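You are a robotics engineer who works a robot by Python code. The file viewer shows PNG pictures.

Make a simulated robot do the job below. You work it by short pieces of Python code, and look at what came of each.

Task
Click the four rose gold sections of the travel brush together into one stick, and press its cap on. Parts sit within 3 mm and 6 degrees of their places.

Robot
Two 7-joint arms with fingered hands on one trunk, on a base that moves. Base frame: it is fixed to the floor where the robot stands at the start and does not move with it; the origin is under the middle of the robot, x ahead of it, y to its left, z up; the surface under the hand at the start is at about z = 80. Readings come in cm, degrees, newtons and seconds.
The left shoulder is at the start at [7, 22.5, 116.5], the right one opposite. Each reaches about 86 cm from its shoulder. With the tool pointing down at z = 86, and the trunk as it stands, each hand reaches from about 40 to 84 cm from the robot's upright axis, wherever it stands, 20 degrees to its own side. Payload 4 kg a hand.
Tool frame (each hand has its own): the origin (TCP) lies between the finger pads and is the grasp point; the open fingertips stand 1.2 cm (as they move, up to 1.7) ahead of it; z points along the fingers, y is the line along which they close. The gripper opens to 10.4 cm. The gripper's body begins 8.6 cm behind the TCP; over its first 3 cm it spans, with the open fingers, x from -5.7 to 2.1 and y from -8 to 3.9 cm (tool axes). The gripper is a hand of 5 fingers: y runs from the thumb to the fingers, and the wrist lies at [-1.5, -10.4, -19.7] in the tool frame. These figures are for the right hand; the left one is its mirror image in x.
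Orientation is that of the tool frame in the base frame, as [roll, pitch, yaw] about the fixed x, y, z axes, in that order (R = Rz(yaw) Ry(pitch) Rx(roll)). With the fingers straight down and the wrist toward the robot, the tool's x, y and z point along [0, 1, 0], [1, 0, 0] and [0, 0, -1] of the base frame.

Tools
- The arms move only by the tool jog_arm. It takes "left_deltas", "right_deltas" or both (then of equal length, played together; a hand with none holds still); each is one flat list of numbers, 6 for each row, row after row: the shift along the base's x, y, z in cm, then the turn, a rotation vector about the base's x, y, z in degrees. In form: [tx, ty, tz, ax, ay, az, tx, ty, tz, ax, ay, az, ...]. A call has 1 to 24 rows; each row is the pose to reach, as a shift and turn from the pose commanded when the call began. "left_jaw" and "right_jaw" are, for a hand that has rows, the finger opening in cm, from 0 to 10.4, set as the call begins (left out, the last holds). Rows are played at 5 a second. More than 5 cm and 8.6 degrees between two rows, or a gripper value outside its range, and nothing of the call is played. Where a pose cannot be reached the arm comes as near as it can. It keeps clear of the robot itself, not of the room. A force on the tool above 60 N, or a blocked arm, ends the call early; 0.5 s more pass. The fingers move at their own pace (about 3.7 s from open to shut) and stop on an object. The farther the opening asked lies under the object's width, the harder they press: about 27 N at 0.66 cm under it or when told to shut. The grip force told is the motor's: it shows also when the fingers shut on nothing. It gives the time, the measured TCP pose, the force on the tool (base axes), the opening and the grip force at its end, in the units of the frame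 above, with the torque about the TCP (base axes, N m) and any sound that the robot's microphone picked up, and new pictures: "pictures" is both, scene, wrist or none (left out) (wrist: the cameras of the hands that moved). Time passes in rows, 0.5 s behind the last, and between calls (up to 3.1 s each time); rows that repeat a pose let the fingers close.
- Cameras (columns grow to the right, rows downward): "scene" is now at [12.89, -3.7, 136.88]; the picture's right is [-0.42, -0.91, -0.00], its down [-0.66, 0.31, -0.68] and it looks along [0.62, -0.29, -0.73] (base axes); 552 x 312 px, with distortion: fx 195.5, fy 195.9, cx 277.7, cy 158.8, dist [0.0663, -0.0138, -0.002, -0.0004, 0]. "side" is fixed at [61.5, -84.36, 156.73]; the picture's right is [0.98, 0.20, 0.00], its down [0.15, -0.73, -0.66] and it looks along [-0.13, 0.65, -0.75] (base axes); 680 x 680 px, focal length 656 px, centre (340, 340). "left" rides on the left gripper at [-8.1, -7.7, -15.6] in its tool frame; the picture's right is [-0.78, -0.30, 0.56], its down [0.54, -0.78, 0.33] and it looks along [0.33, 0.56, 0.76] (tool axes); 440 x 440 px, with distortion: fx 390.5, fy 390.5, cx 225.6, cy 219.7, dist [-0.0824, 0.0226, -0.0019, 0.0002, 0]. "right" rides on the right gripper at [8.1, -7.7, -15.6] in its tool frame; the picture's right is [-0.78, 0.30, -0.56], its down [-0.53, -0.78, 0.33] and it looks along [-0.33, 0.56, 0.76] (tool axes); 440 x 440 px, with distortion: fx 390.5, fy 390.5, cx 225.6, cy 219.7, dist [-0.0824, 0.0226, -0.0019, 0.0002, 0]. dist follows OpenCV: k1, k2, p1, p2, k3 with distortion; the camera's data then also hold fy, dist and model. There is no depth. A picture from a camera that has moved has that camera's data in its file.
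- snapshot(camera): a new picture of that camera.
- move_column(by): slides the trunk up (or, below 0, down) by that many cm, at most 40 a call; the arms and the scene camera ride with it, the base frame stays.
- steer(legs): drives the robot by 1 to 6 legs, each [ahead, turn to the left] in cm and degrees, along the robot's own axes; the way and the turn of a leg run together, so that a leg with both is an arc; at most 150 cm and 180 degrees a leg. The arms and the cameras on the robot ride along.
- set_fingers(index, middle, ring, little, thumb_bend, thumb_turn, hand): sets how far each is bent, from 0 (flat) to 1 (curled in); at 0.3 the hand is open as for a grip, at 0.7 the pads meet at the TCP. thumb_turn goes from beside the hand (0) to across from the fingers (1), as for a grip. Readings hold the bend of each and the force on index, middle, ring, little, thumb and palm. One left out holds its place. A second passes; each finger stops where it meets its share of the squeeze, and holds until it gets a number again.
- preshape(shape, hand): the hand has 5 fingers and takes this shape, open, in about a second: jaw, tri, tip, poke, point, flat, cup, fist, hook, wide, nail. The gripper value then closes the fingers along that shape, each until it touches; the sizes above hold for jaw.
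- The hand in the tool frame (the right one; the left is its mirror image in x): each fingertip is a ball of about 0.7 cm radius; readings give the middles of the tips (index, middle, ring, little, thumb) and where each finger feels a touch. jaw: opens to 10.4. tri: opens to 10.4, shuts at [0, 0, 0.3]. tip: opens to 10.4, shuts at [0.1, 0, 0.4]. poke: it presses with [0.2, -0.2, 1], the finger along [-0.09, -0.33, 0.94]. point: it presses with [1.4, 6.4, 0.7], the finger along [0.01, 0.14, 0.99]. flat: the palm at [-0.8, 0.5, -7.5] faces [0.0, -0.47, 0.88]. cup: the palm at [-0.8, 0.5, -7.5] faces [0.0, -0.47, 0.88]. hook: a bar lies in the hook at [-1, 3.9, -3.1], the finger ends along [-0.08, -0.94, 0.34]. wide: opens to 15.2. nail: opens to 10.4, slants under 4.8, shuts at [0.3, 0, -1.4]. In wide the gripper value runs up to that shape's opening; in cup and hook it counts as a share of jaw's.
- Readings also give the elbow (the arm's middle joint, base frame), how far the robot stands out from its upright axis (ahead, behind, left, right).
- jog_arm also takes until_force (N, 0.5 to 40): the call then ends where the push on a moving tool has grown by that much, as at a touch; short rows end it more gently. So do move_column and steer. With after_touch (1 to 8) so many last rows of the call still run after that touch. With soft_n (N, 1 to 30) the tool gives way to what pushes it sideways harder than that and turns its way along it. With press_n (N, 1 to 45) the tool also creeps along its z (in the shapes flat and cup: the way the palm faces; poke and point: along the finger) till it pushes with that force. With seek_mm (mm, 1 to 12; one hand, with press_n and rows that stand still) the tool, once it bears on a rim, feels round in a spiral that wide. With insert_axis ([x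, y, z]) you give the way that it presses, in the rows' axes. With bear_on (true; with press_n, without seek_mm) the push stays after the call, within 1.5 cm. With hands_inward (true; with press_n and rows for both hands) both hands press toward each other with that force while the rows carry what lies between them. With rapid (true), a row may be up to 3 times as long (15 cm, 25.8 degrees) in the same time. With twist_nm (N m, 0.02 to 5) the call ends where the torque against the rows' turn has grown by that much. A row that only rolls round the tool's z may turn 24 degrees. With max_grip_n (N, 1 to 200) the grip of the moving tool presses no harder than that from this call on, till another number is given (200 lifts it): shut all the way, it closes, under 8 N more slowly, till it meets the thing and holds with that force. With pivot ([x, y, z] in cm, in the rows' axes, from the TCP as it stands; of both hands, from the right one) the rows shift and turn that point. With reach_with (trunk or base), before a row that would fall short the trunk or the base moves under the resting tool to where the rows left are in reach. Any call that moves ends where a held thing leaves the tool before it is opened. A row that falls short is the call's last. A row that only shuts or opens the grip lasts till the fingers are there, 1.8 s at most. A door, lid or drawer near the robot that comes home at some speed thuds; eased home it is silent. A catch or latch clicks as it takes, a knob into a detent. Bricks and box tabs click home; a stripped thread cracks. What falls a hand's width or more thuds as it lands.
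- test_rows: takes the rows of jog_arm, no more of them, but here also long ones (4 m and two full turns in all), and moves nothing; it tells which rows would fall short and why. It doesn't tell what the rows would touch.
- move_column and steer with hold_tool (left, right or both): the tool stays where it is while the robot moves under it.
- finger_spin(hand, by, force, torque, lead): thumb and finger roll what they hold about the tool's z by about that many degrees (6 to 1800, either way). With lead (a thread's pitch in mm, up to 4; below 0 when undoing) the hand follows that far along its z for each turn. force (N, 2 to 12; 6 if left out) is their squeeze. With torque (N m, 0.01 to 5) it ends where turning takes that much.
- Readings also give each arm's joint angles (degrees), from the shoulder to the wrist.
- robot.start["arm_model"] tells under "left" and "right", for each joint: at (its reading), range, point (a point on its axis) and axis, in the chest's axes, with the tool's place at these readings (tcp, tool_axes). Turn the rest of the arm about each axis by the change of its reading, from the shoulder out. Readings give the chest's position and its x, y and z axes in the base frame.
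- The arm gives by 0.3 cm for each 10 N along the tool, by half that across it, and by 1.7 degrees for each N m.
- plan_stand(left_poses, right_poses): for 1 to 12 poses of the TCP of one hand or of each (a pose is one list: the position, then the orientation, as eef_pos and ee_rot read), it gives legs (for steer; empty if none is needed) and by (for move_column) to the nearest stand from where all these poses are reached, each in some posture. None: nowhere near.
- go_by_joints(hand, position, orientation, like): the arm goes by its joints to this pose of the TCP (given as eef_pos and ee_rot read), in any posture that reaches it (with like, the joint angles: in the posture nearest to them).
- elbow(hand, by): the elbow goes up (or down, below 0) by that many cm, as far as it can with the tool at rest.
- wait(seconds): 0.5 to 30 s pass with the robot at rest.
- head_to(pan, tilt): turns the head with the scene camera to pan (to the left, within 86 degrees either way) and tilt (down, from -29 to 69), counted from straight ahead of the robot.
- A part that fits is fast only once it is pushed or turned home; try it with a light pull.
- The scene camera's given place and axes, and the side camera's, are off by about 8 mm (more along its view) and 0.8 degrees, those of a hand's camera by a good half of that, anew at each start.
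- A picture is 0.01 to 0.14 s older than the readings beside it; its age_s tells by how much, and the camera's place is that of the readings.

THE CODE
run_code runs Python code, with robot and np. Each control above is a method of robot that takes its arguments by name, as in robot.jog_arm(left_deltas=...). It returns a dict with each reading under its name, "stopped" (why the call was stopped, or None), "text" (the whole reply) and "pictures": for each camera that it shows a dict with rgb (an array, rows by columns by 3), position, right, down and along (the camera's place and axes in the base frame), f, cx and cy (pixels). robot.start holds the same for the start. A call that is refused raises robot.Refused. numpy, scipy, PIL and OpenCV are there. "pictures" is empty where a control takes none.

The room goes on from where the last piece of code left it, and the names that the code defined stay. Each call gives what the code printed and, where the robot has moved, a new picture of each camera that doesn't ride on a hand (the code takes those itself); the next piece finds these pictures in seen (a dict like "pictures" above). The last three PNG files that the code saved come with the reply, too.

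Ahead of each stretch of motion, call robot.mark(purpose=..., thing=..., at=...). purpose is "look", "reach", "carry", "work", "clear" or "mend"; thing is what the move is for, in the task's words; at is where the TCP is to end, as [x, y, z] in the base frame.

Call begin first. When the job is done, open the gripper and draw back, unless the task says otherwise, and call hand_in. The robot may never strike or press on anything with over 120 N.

Request:
begin()

```text
The code runs in /workdir/runs/start0.
time: 0.0
left_eef_pos: [37.25, -1.26, 113.35]
left_ee_rot: [-180.0, 0.0, 90.1]
left_ft_force: [0.7, 0.1, -0.2]
left_wrist_torque: [-0.02, -0.03, -0.03]
left_gripper_width: 10.37
left_finger_force: 0.0
left_shape: jaw
left_bend: [0.3, 0.3, 0.3, 0.3, 0.3, 0.97]
left_finger forces: [0.0, 0.0, 0.1, 0.0, 0.0, 0.0]
left_fingertips: [[-0.57, 5.83, 0.36], [1.08, 5.9, 0.37], [2.72, 5.99, -0.03], [4.3, 5.71, -1.86], [-0.04, -5.89, 0.22]]
left_joint angles: [125.1, 17.7, -85.7, 123.0, -89.5, 94.1, -74.7]
left_elbow: [32.98, 30.63, 135.17]
right_eef_pos: [43.09, -40.19, 113.36]
right_ee_rot: [180.0, 0.1, 90.1]
right_ft_force: [0.7, 0.4, 0.3]
right_wrist_torque: [-0.01, 0.01, -0.01]
right_gripper_width: 10.36
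right_finger_force: 0.0
right_shape: jaw
right_bend: [0.3, 0.3, 0.3, 0.3, 0.3, 0.97]
right_finger forces: [0.0, 0.0, 0.0, 0.1, 0.0, 0.0]
right_fingertips: [[0.61, 5.82, 0.33], [-1.08, 5.85, 0.37], [-2.78, 5.92, -0.05], [-4.35, 5.62, -1.89], [-0.02, -5.95, 0.23]]
right_joint angles: [42.7, 72.2, 1.7, 118.8, 77.7, -105.0, 27.7]
right_elbow: [15.3, -54.14, 110.65]
trunk travel left (down, up): [-66.0, 28.0]
robot x, y, heading: [0.02, 0.43, 0.1]
stands out: [50.7, 27.0, 36.8, 61.5]
chest position: [0.06, -0.02, 116.43]
chest axes: [[1.0, 0.0003, -0.0002], [-0.0003, 1.0, 0.0002], [0.0002, -0.0002, 1.0]]
head pan, tilt: [-25.0, 46.9]
at 0 s; pictures: scene, side
```

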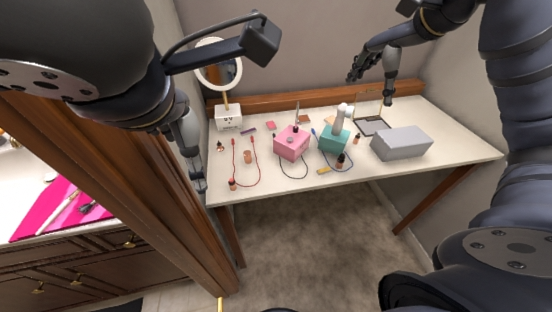

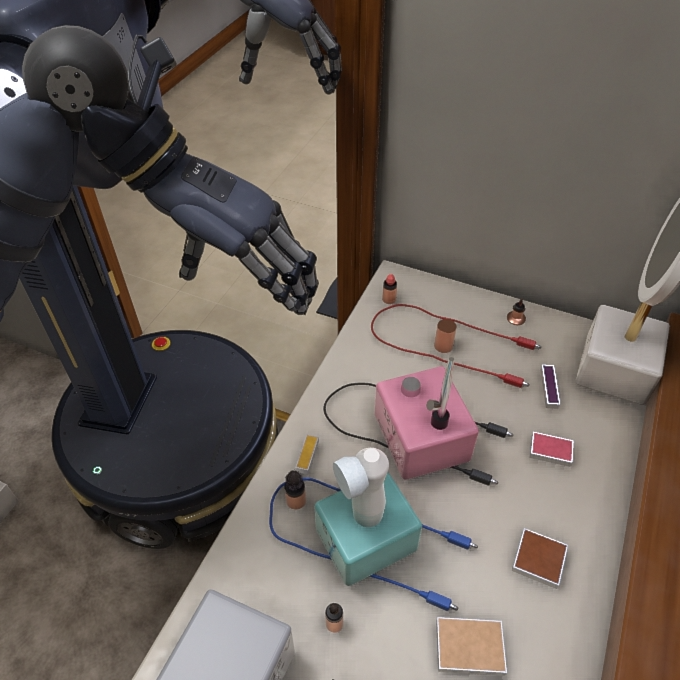

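```python
from PIL import Image
import cv2
print(robot.start.keys())
P=robot.start['pictures']
for k,v in P.items():
    print(k,{a:(b if a!='rgb' else b.shape) for a,b in v.items()})
def crop(p,box,s,name):
    im=Image.fromarray(p['rgb']).crop(box)
    im=im.resize((int(im.width*s),int(im.height*s)),Image.BICUBIC); im.save(name)
crop(P['scene'],(190,70,450,220),5,'a.png')
crop(P['side'],(350,250,570,400),6,'b.png')
crop(P['side'],(250,440,450,660),5,'c.png')
print(robot.start['arm_model'])
```

```text
dict_keys(['stopped', 'text', 'time', 'left_eef_pos', 'left_ee_rot', 'left_ft_force', 'left_wrist_torque', 'left_gripper_width', 'left_finger_force', 'left_shape', 'left_bend', 'left_finger forces', 'left_fingertips', 'left_joint angles', 'left_elbow', 'right_eef_pos', 'right_ee_rot', 'right_ft_force', 'right_wrist_torque', 'right_gripper_width', 'right_finger_force', 'right_shape', 'right_bend', 'right_finger forces', 'right_fingertips', 'right_joint angles', 'right_elbow', 'trunk travel left (down, up)', 'robot x, y, heading', 'stands out', 'chest position', 'chest axes', 'head pan, tilt', 'pictures', 'arm_model'])
scene {'position': array([ 12.89,  -3.7 , 136.88]), 'right': array([-4.223e-01, -9.065e-01, -1.000e-04]), 'down': array([-0.6623,  0.3086, -0.6828]), 'along': array([ 0.6189, -0.2882, -0.7307]), 'f': 195.5, 'cx': 277.7, 'cy': 158.8, 'fy': 195.9, 'dist': array([ 0.0663, -0.0138, -0.002 , -0.0004,  0.    ]), 'model': 'radial', 'age_s': 0.019, 'rgb': (312, 552, 3)}
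right {'position': array([ 35.3 , -32.08, 129.04]), 'right': array([ 0.2967, -0.7766,  0.5557]), 'down': array([-0.7772, -0.5345, -0.3319]), 'along': array([ 0.5548, -0.3334, -0.7622]), 'f': 390.5, 'cx': 225.6, 'cy': 219.7, 'fy': 390.5, 'dist': array([-0.0824,  0.0226, -0.0019,  0.0002,  0.    ]), 'model': 'radial', 'age_s': 0.04, 'rgb': (440, 440, 3)}
left {'position': array([ 29.67,  -9.41, 129.09]), 'right': array([-0.2943, -0.7771, -0.5562]), 'down': array([-0.7782,  0.5327, -0.3325]), 'along': array([ 0.5547,  0.335 , -0.7616]), 'f': 390.5, 'cx': 225.6, 'cy': 219.7, 'fy': 390.5, 'dist': array([-0.0824,  0.0226, -0.0019,  0.0002,  0.    ]), 'model': 'radial', 'age_s': 0.048, 'rgb': (440, 440, 3)}
side {'position': array([ 61.5 , -84.36, 156.73]), 'right': array([0.9797, 0.2004, 0.    ]), 'down': array([ 0.1499, -0.7329, -0.6636]), 'along': array([-0.133 ,  0.6502, -0.7481]), 'f': 656.2, 'cx': 340.0, 'cy': 340.0, 'age_s': 0.124, 'rgb': (680, 680, 3)}
{'left': {'at': [125.06, 17.68, -85.71, 122.96, -89.54, 94.11, -74.73], 'range': [[-66.0, 170.0], [-23.0, 147.0], [-147.0, 147.0], [2.0, 144.0], [-164.0, 164.0], [-115.0, 115.0], [-172.0, 172.0]], 'point': [[6.98, 15.52, 0.0], [6.98, 22.52, 0.0], [14.7, 25.53, 5.42], [33.13, 30.65, 18.54], [32.15, 20.58, 18.72], [26.84, 0.29, 16.6], [30.15, 0.29, 12.21]], 'axis': [[0.0, -1.0, 0.0002], [-0.5746, 0.0002, 0.8185], [-0.7798, -0.3038, -0.5473], [0.5915, -0.0714, -0.8031], [0.2523, 0.9624, 0.1003], [0.7705, -0.2625, 0.5808], [-0.6019, 0.0001, 0.7986]], 'slides': [False, False, False, False, False, False, False], 'tcp': [37.28, -1.21, -3.12], 'tool_axes': [[-0.0007, 1.0, -0.0006], [1.0, 0.0007, 0.0001], [0.0001, -0.0006, -1.0]]}, 'right': {'at': [42.68, 72.16, 1.75, 118.75, 77.73, -105.01, 27.72], 'range': [[-66.0, 170.0], [-23.0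, 147.0], [-147.0, 147.0], [2.0, 144.0], [-164.0, 164.0], [-115.0, 115.0], [-172.0, 172.0]], 'point': [[6.98, -15.48, 0.01], [6.98, -22.48, 0.01], [9.04, -31.9, -2.22], [15.27, -53.91, -6.01], [21.55, -51.13, 1.42], [32.65, -41.64, 16.62], [35.96, -41.64, 12.22]], 'axis': [[0.0, -1.0, 0.0002], [-0.735, -0.0001, -0.678], [0.2077, -0.952, -0.225], [-0.6676, -0.3061, 0.6787], [0.5269, 0.4498, 0.7211], [0.3721, -0.8849, 0.2801], [0.6016, 0.0001, -0.7988]], 'slides': [False, False, False, False, False, False, False], 'tcp': [43.09, -40.14, -3.11], 'tool_axes': [[-0.0006, 1.0, -0.0003], [1.0, 0.0006, -0.0003], [-0.0003, -0.0003, -1.0]]}}
at 0 s; pictures: a.png, b.png, c.png
```

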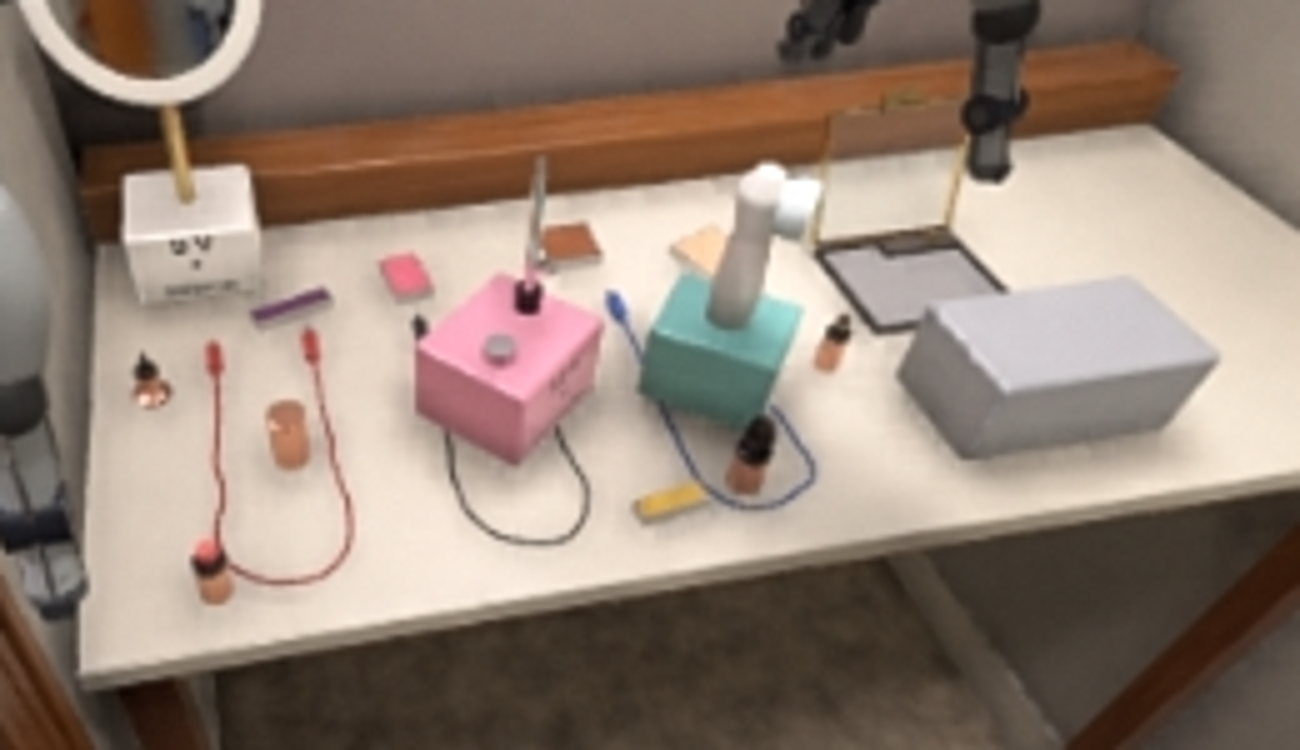

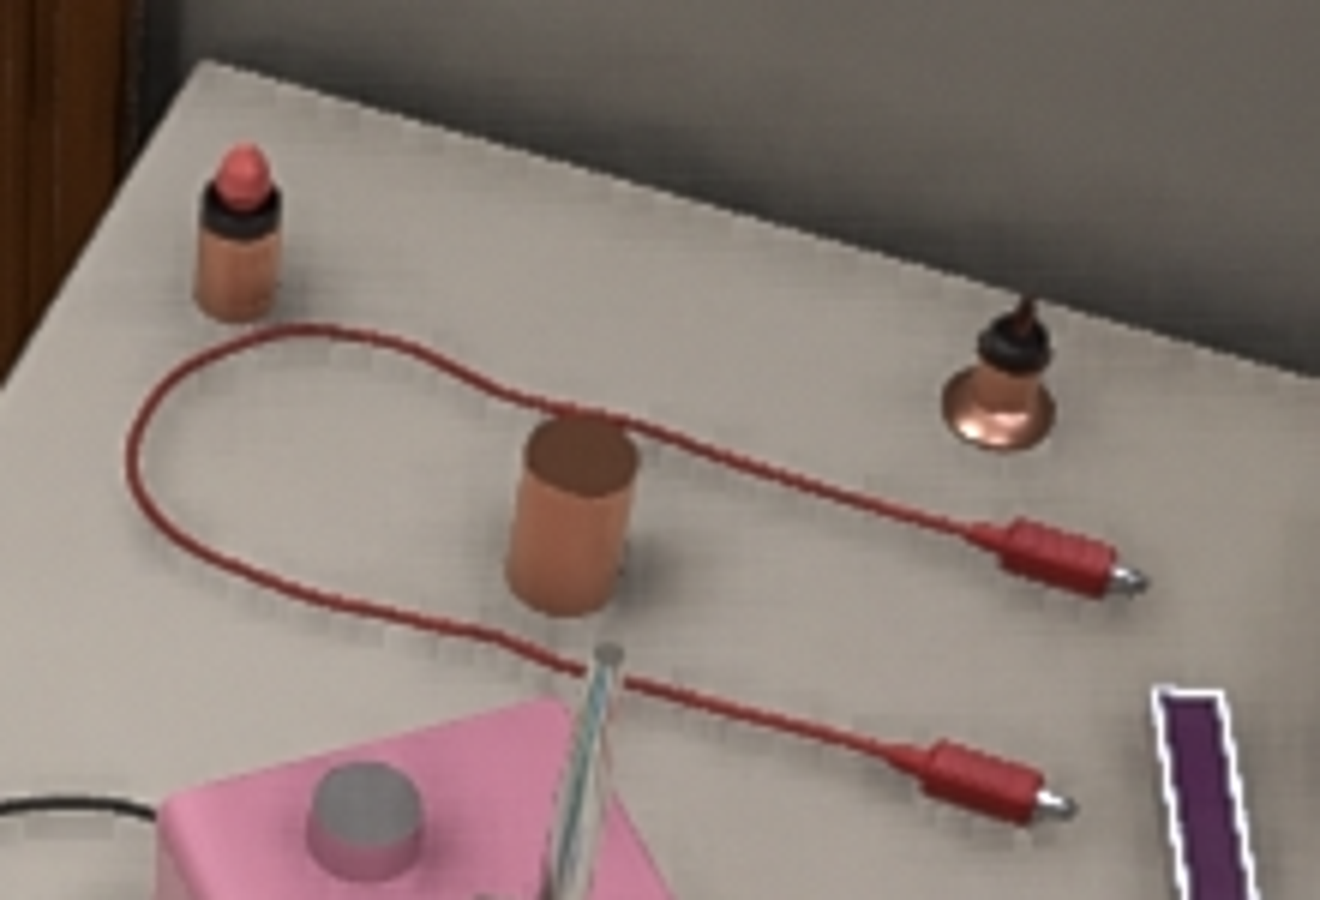

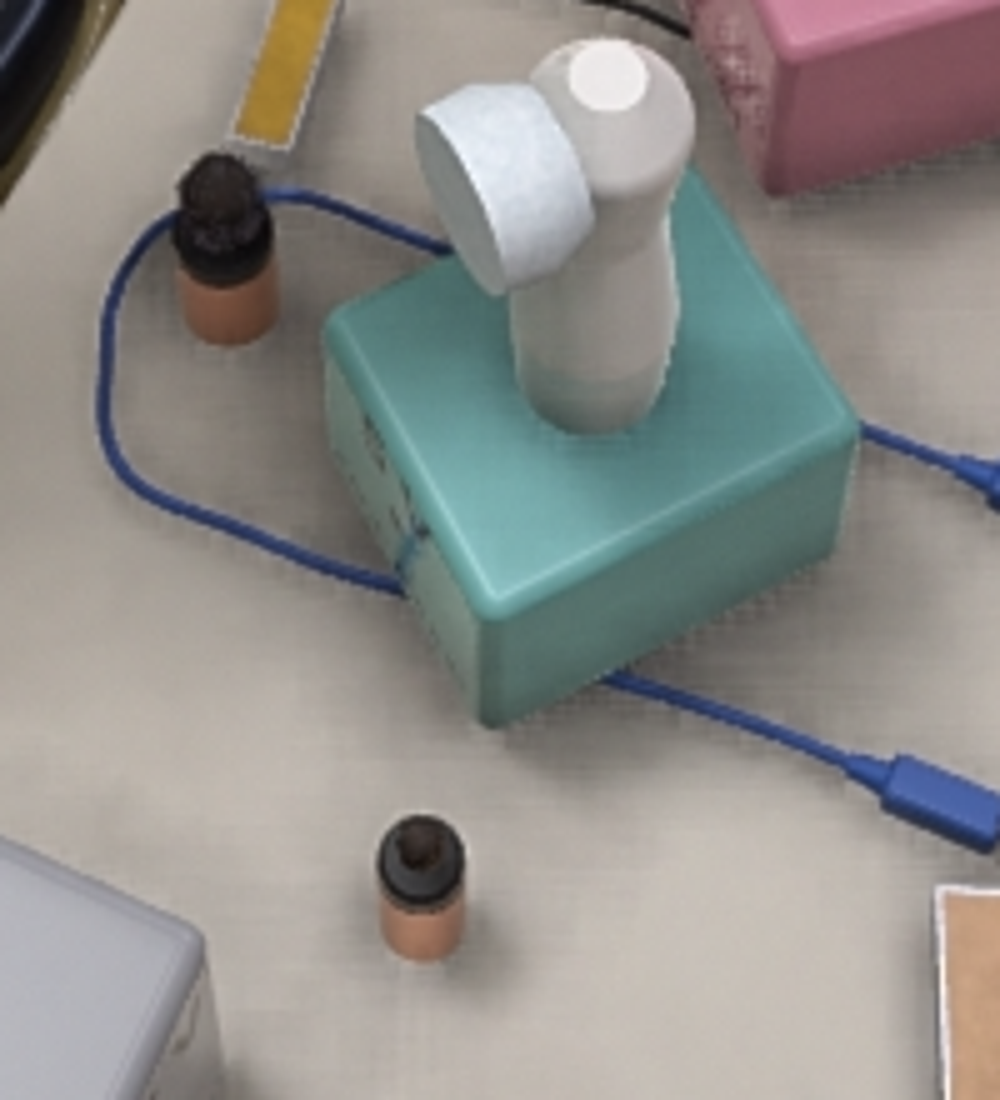

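```python
def ray(p,u,v):
    fy=p.get('fy',p['f'])
    if 'dist' in p:
        K=np.array([[p['f'],0,p['cx']],[0,fy,p['cy']],[0,0,1]])
        x,y=cv2.undistortPoints(np.array([[[u,v]]],float),K,np.array(p['dist'],float))[0,0]
    else: x,y=(u-p['cx'])/p['f'],(v-p['cy'])/fy
    d=x*np.array(p['right'])+y*np.array(p['down'])+np.array(p['along'])
    return np.array(p['position']),d/np.linalg.norm(d)
def proj(p,X):
    X=np.atleast_2d(X)-p['position']
    c=np.stack([X@p['right'],X@p['down'],X@p['along']],1)
    K=np.array([[p['f'],0,p['cx']],[0,p.get('fy',p['f']),p['cy']],[0,0,1]])
    return cv2.projectPoints(c,np.zeros(3),np.zeros(3),K,np.array(p.get('dist',np.zeros(5)),float))[0][:,0]
def onz(p,u,v,z):
    o,d=ray(p,u,v); return o+d*(z-o[2])/d[2]
def tri(*obs):
    A=np.zeros((3,3));b=np.zeros(3);R=[]
    for p,u,v in obs:
        o,d=ray(p,u,v);M=np.eye(3)-np.outer(d,d);A+=M;b+=M@o;R.append((M,o))
    X=np.linalg.solve(A,b);return X.round(2),[round(float(np.linalg.norm(M@(X-o))),2) for M,o in R]
S,D=P['scene'],P['side']
sc=lambda x,y:(S,190+x/5-.5,70+y/5-.5)
sb=lambda x,y:(D,350+x/6-.5,250+y/6-.5)
s_c=lambda x,y:(D,250+x/5-.5,440+y/5-.5)
print('corner',tri(sc(80,675),sb(203,62)))
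print('red tip',tri(sc(208,542),sb(245,148)))
print('base tip',tri(sc(143,353),sb(1030,298)))
print('base foot',tri(sc(152,394),sb(998,410)))
print('cap top',tri(sc(286,414),sb(582,453)))
print('big tip',tri(sc(762,422),s_c(218,175)))
print('small tip',tri(sc(843,318),s_c(422,830)))
print('plug1',tri(sc(214,357),sb(1060,560)))
print('plug2',tri(sc(311,345),sb(985,782)))
print('drill top',tri(sc(541,158),sb(609,655)))
print('white top',tri(sc(768,173),s_c(608,75)))
crop(P['left'],(0,0,440,440),2.4,'a.png');crop(P['right'],(0,0,440,440),2.4,'b.png');crop(P['scene'],(0,0,552,312),2.6,'c.png')
```

```text
corner (array([51.94,  3.19, 79.89]), [0.71, 0.71])
red tip (array([54.26, -6.76, 85.76]), [0.58, 0.58])
base tip (array([74.96, -7.37, 85.05]), [0.68, 0.68])
base foot (array([75.03, -7.14, 80.62]), [0.7, 0.7])
cap top (array([ 64.09, -15.29,  84.98]), [0.56, 0.56])
big tip (array([ 47.92, -45.61,  86.38]), [0.17, 0.17])
small tip (array([ 55.74, -59.65,  85.26]), [0.04, 0.04])
plug1 (array([ 76.62, -12.87,  81.25]), [0.68, 0.68])
plug2 (array([ 74.86, -20.74,  81.24]), [0.54, 0.54])
drill top (array([ 64.49, -35.64, 100.86]), [0.42, 0.42])
white top (array([ 57.64, -49.37, 100.05]), [0.13, 0.13])
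at 0 s; pictures: a.png, b.png, c.png
```

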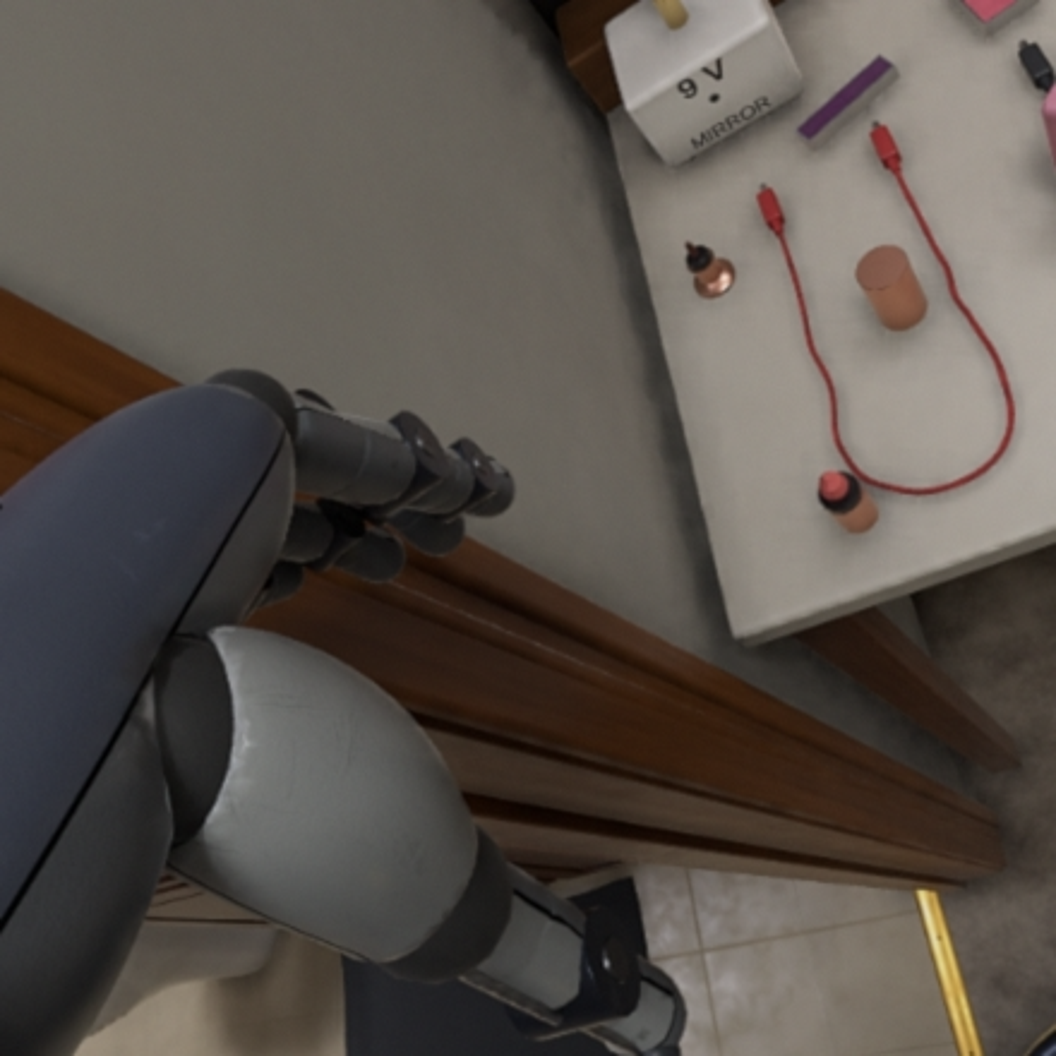

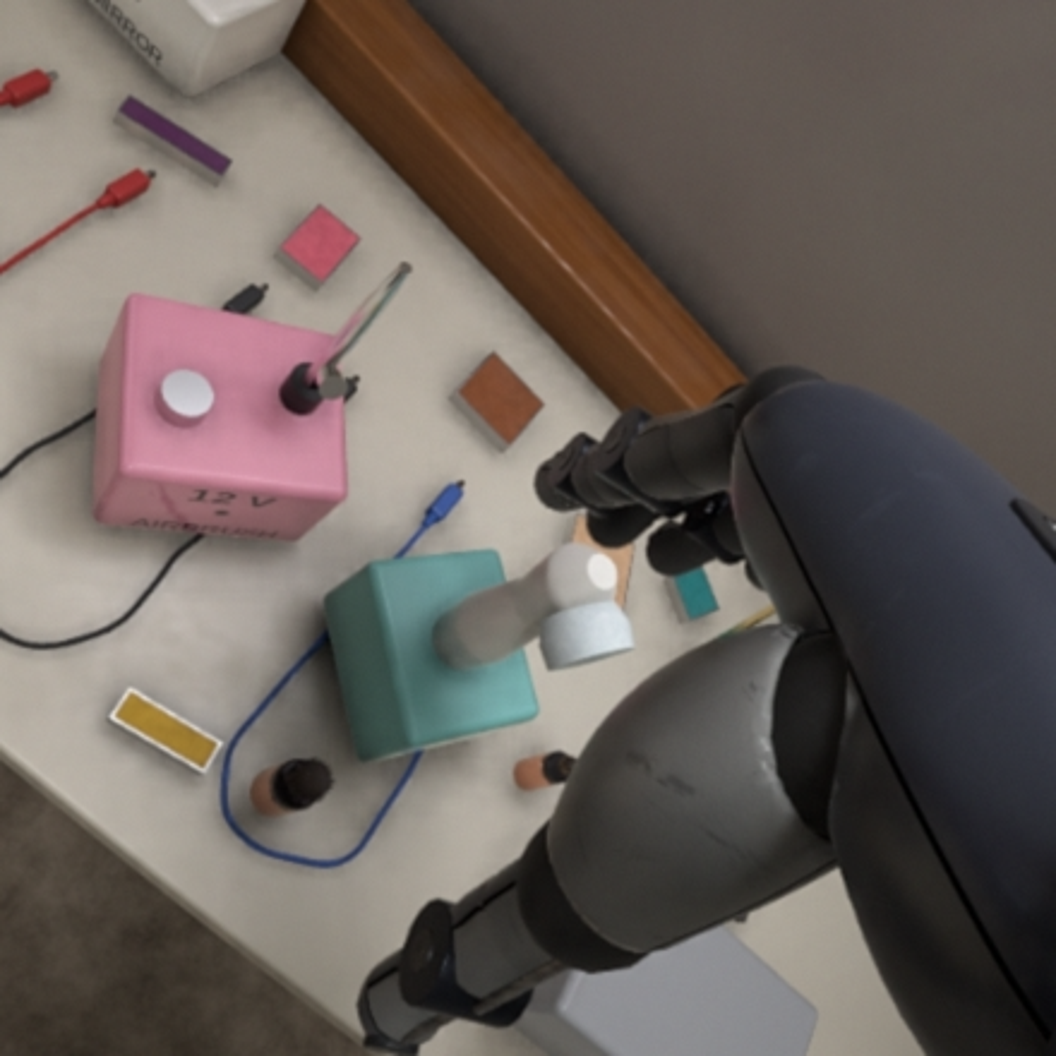

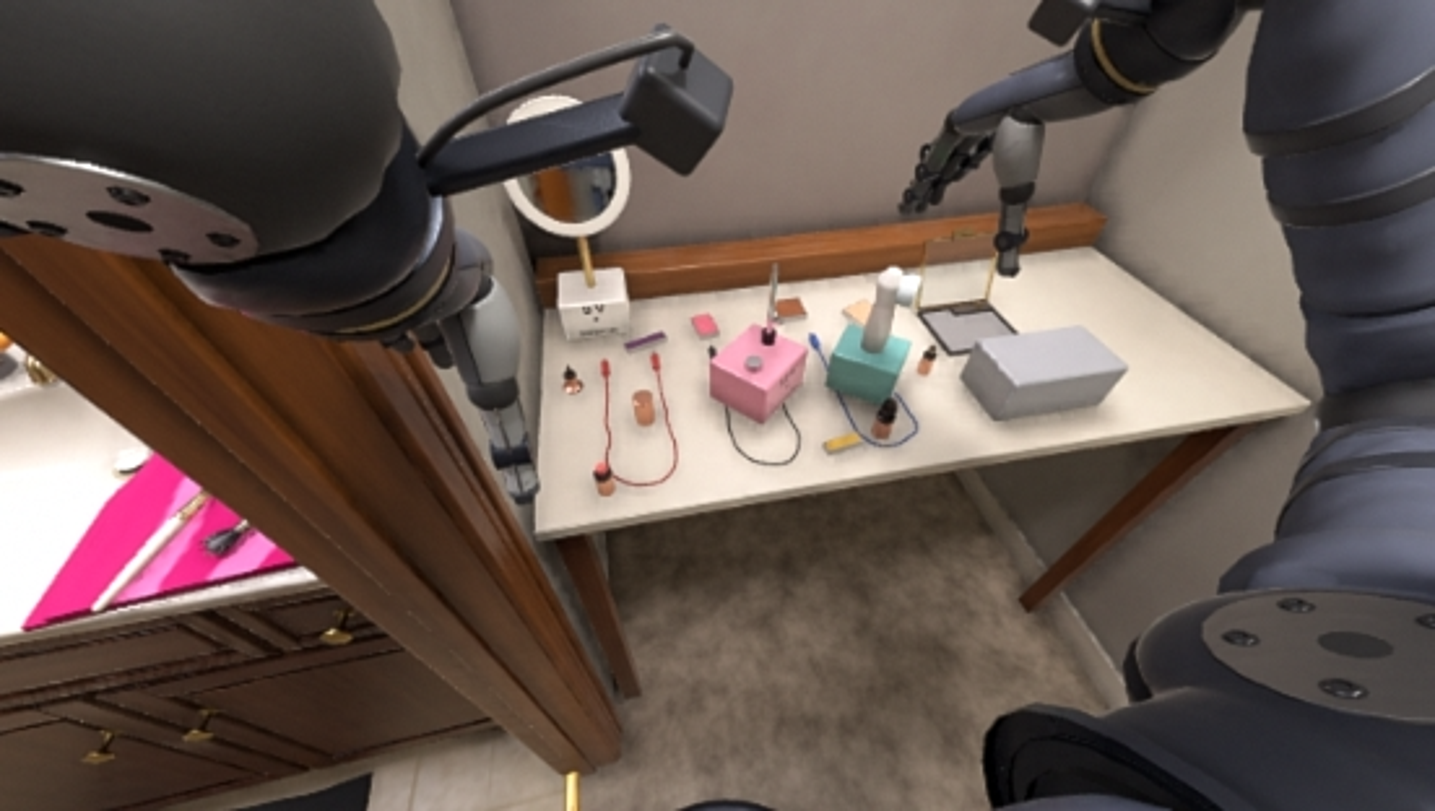

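```python
from PIL import ImageDraw
def snap(cam,n=6):
    ims=[]
    for i in range(n):
        r=robot.snapshot(camera=cam);p=r['pictures'][cam];ims.append(p['rgb'].astype(float))
    p=dict(p);p['rgbf']=np.mean(ims,0);p['rgb']=p['rgbf'].round().astype(np.uint8);p['r']={k:v for k,v in r.items() if k!='pictures'}
    return p
A0={c:snap(c) for c in ['scene','side','left','right']}
print(A0['left']['r'])
def tile(p,c,h=20,s=10,pts=None,lines=None,gam=1):
    x0,y0=int(round(c[0]-h)),int(round(c[1]-h))
    a=p['rgb'] if gam==1 else (255*(p.get('rgbf',p['rgb'])/255.)**gam).astype(np.uint8)
    im=Image.fromarray(a).crop((x0,y0,x0+2*h,y0+2*h)).resize((int(2*h*s),int(2*h*s)),Image.BICUBIC)
    d=ImageDraw.Draw(im)
    f=lambda u,v:((u-x0+.5)*s,(v-y0+.5)*s)
    st=5 if h<=25 else (10 if h<=60 else 20)
    for u in range(x0,x0+2*h):
        if u%st==0: X=f(u,0)[0];d.line([X,0,X,6],fill='yellow');d.text((X-8,7),str(u),fill='yellow')
    for v in range(y0,y0+2*h):
        if v%st==0: Y=f(0,v)[1];d.line([0,Y,6,Y],fill='yellow');d.text((8,Y-5),str(v),fill='yellow')
    for q in (pts if pts is not None else []):
        X,Y=f(*q);d.line([X-4,Y,X+4,Y],fill='lime');d.line([X,Y-4,X,Y+4],fill='lime')
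    for L in (lines or []):
        d.line([f(*q) for q in L],fill='cyan')
    return im
def sheet(ts,name,nc=3):
    w=max(t.width for t in ts);h=max(t.height for t in ts);nr=(len(ts)+nc-1)//nc
    im=Image.new('RGB',(w*min(nc,len(ts)),h*nr))
    for i,t in enumerate(ts): im.paste(t,(i%nc*w,i//nc*h))
    im.save(name)
D=A0['side'];L=A0['left'];Rr=A0['right'];S=A0['scene']
sheet([tile(D,c,22,11,gam=.8) for c in [(517,311),(334,617),(390,289),(295,489),(445,335)]],'a.png')
sheet([tile(L,c,22,11,gam=.8) for c in [(296,112),(353,208),(371,119)]]+[tile(Rr,c,22,11,gam=.8) for c in [(121,327),(226,320)]],'b.png')
sheet([tile(S,c,11,22,gam=1) for c in [(220,146),(356,138),(232,184),(340,161),(247,156)]],'c.png')
```

```text
{'stopped': None, 'text': 'taken', 'taken': ''}
at 0 s; pictures: a.png, b.png, c.png
```

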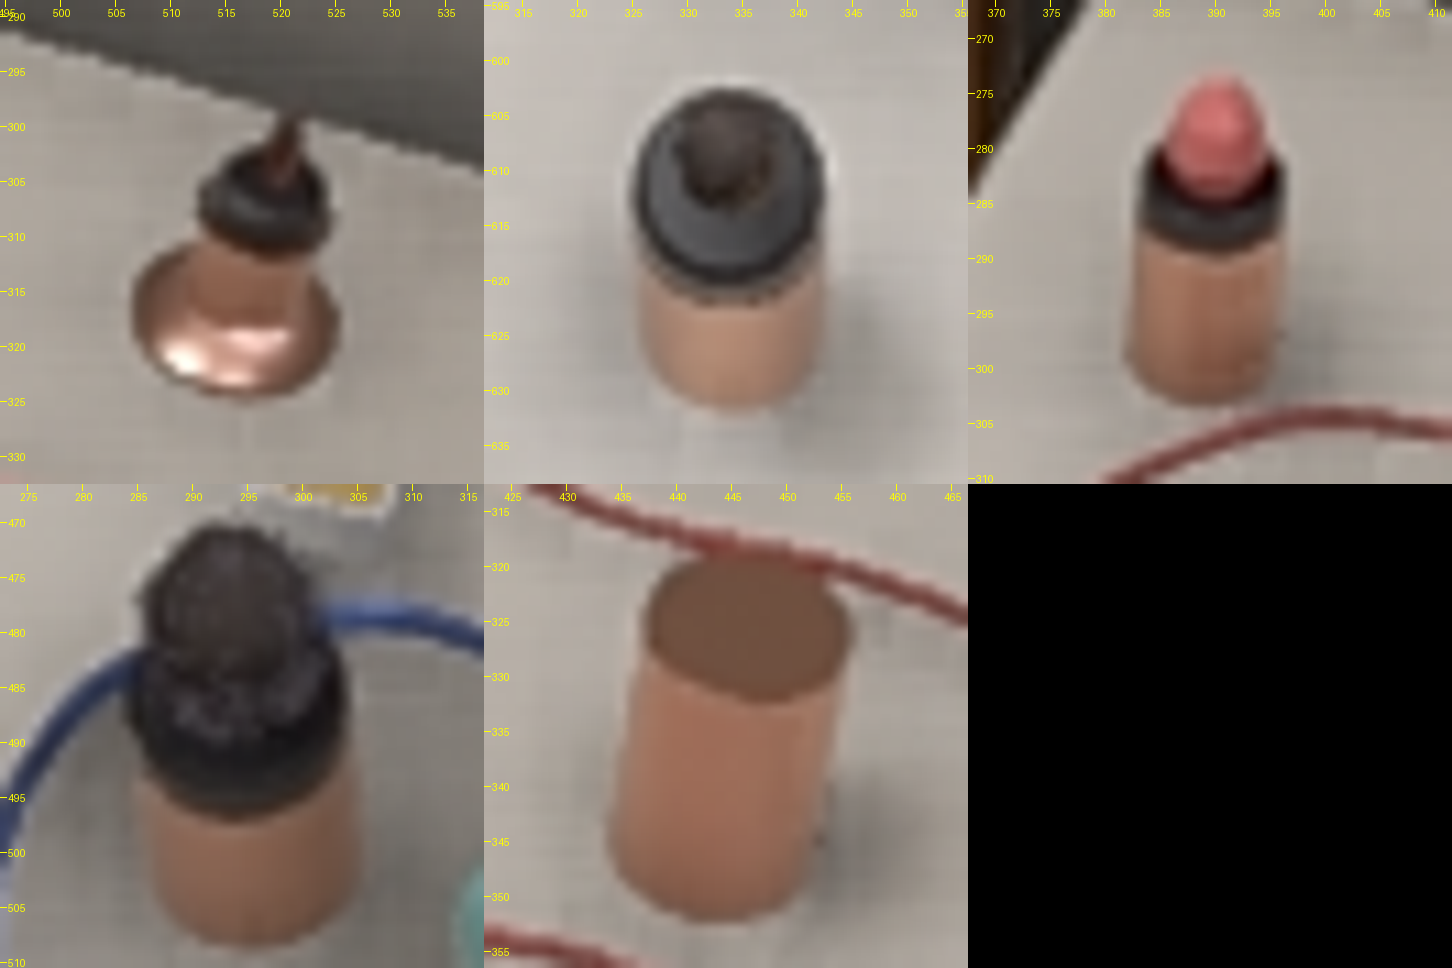

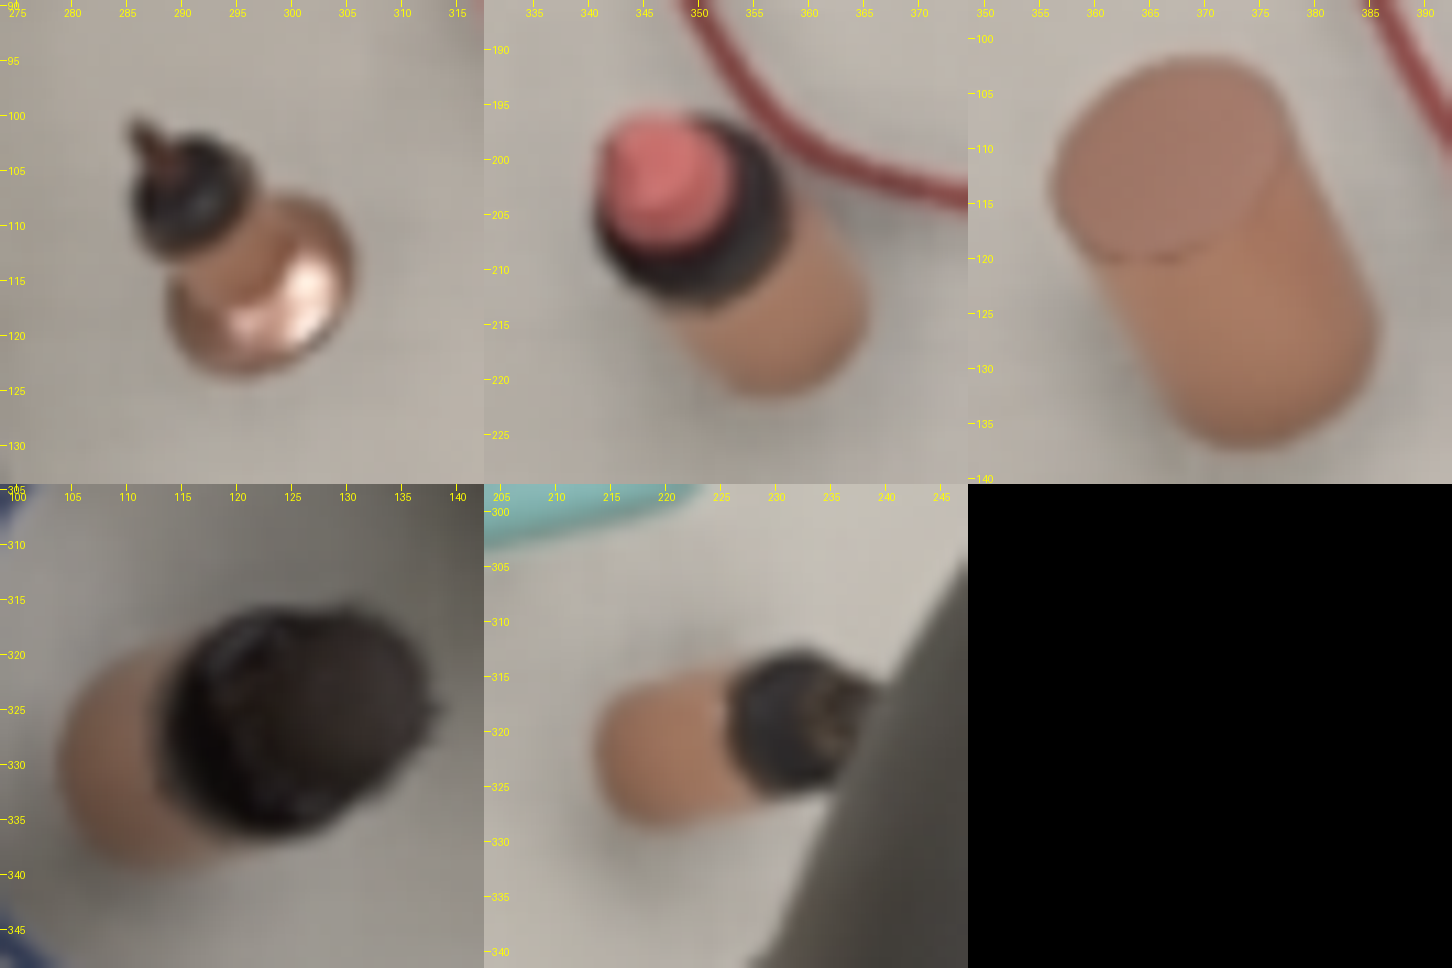

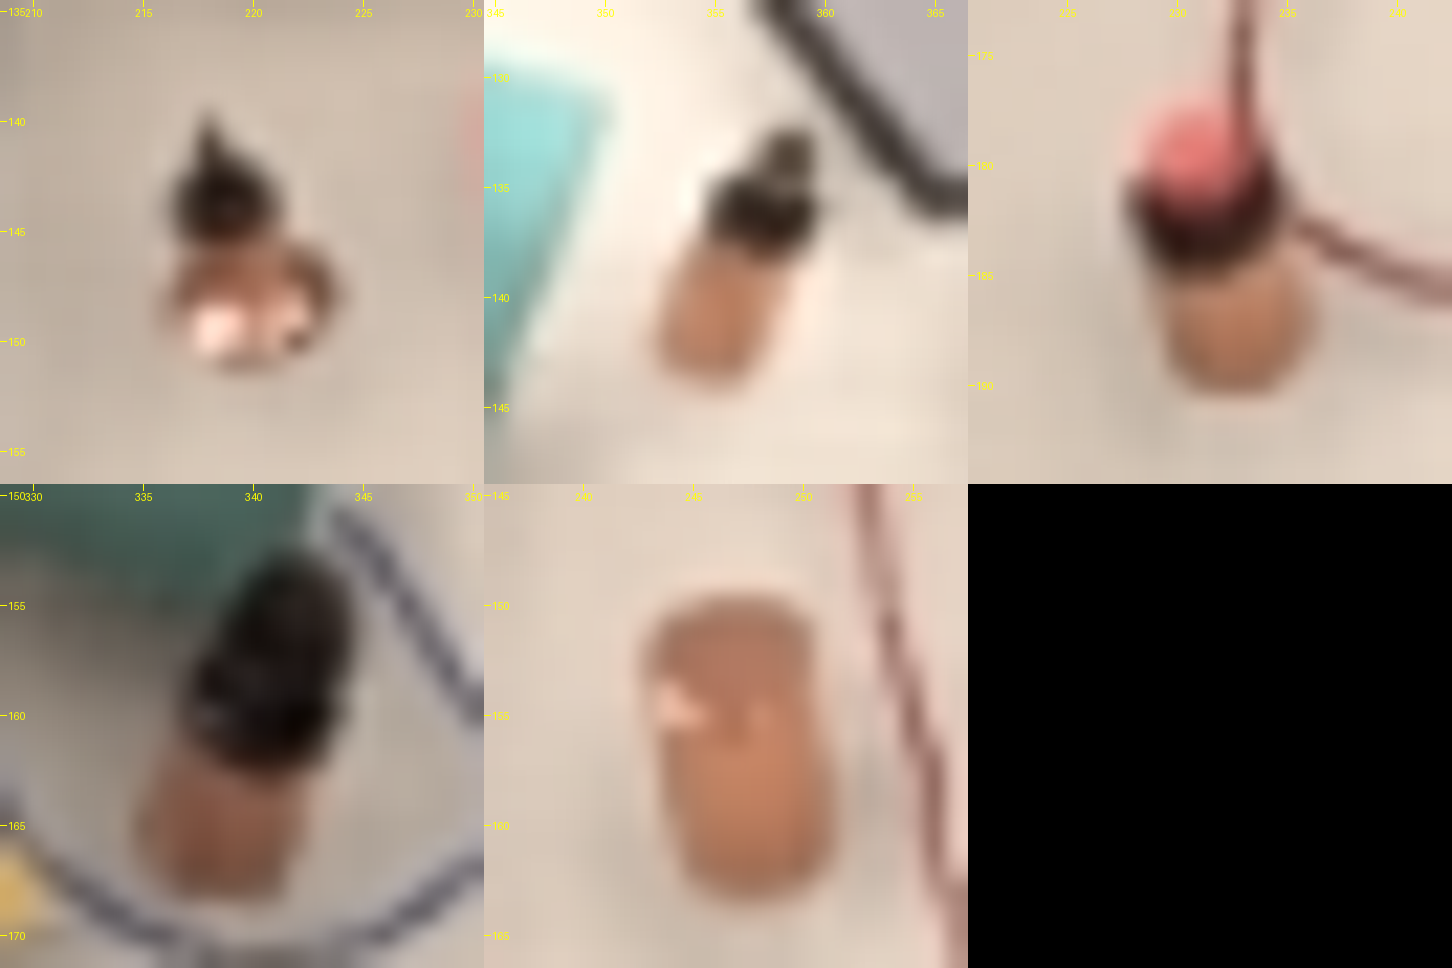

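```python
sheet([tile(D,c,28,7) for c in [(550,385),(552,447),(541,557),(307,452),(412,388),(372,460),(527,345),(515,381),(460,541),(497,431),(450,362),(385,265)]],'a.png',4)
sheet([tile(Rr,c,28,7) for c in [(72,58),(133,102),(208,166),(69,304),(78,165),(247,242),(28,36),(54,78),(186,209),(103,124),(165,115)]],'b.png',4)
sheet([tile(L,c,28,7) for c in [(352,41),(321,86),(369,60),(412,28),(310,262)]]+[tile(S,c,14,14) for c in [(248,131),(271,125),(304,118),(324,170),(290,139),(344,106),(238,141)]],'c.png',4)
```

```text
at 0 s; pictures: a.png, b.png, c.png
```

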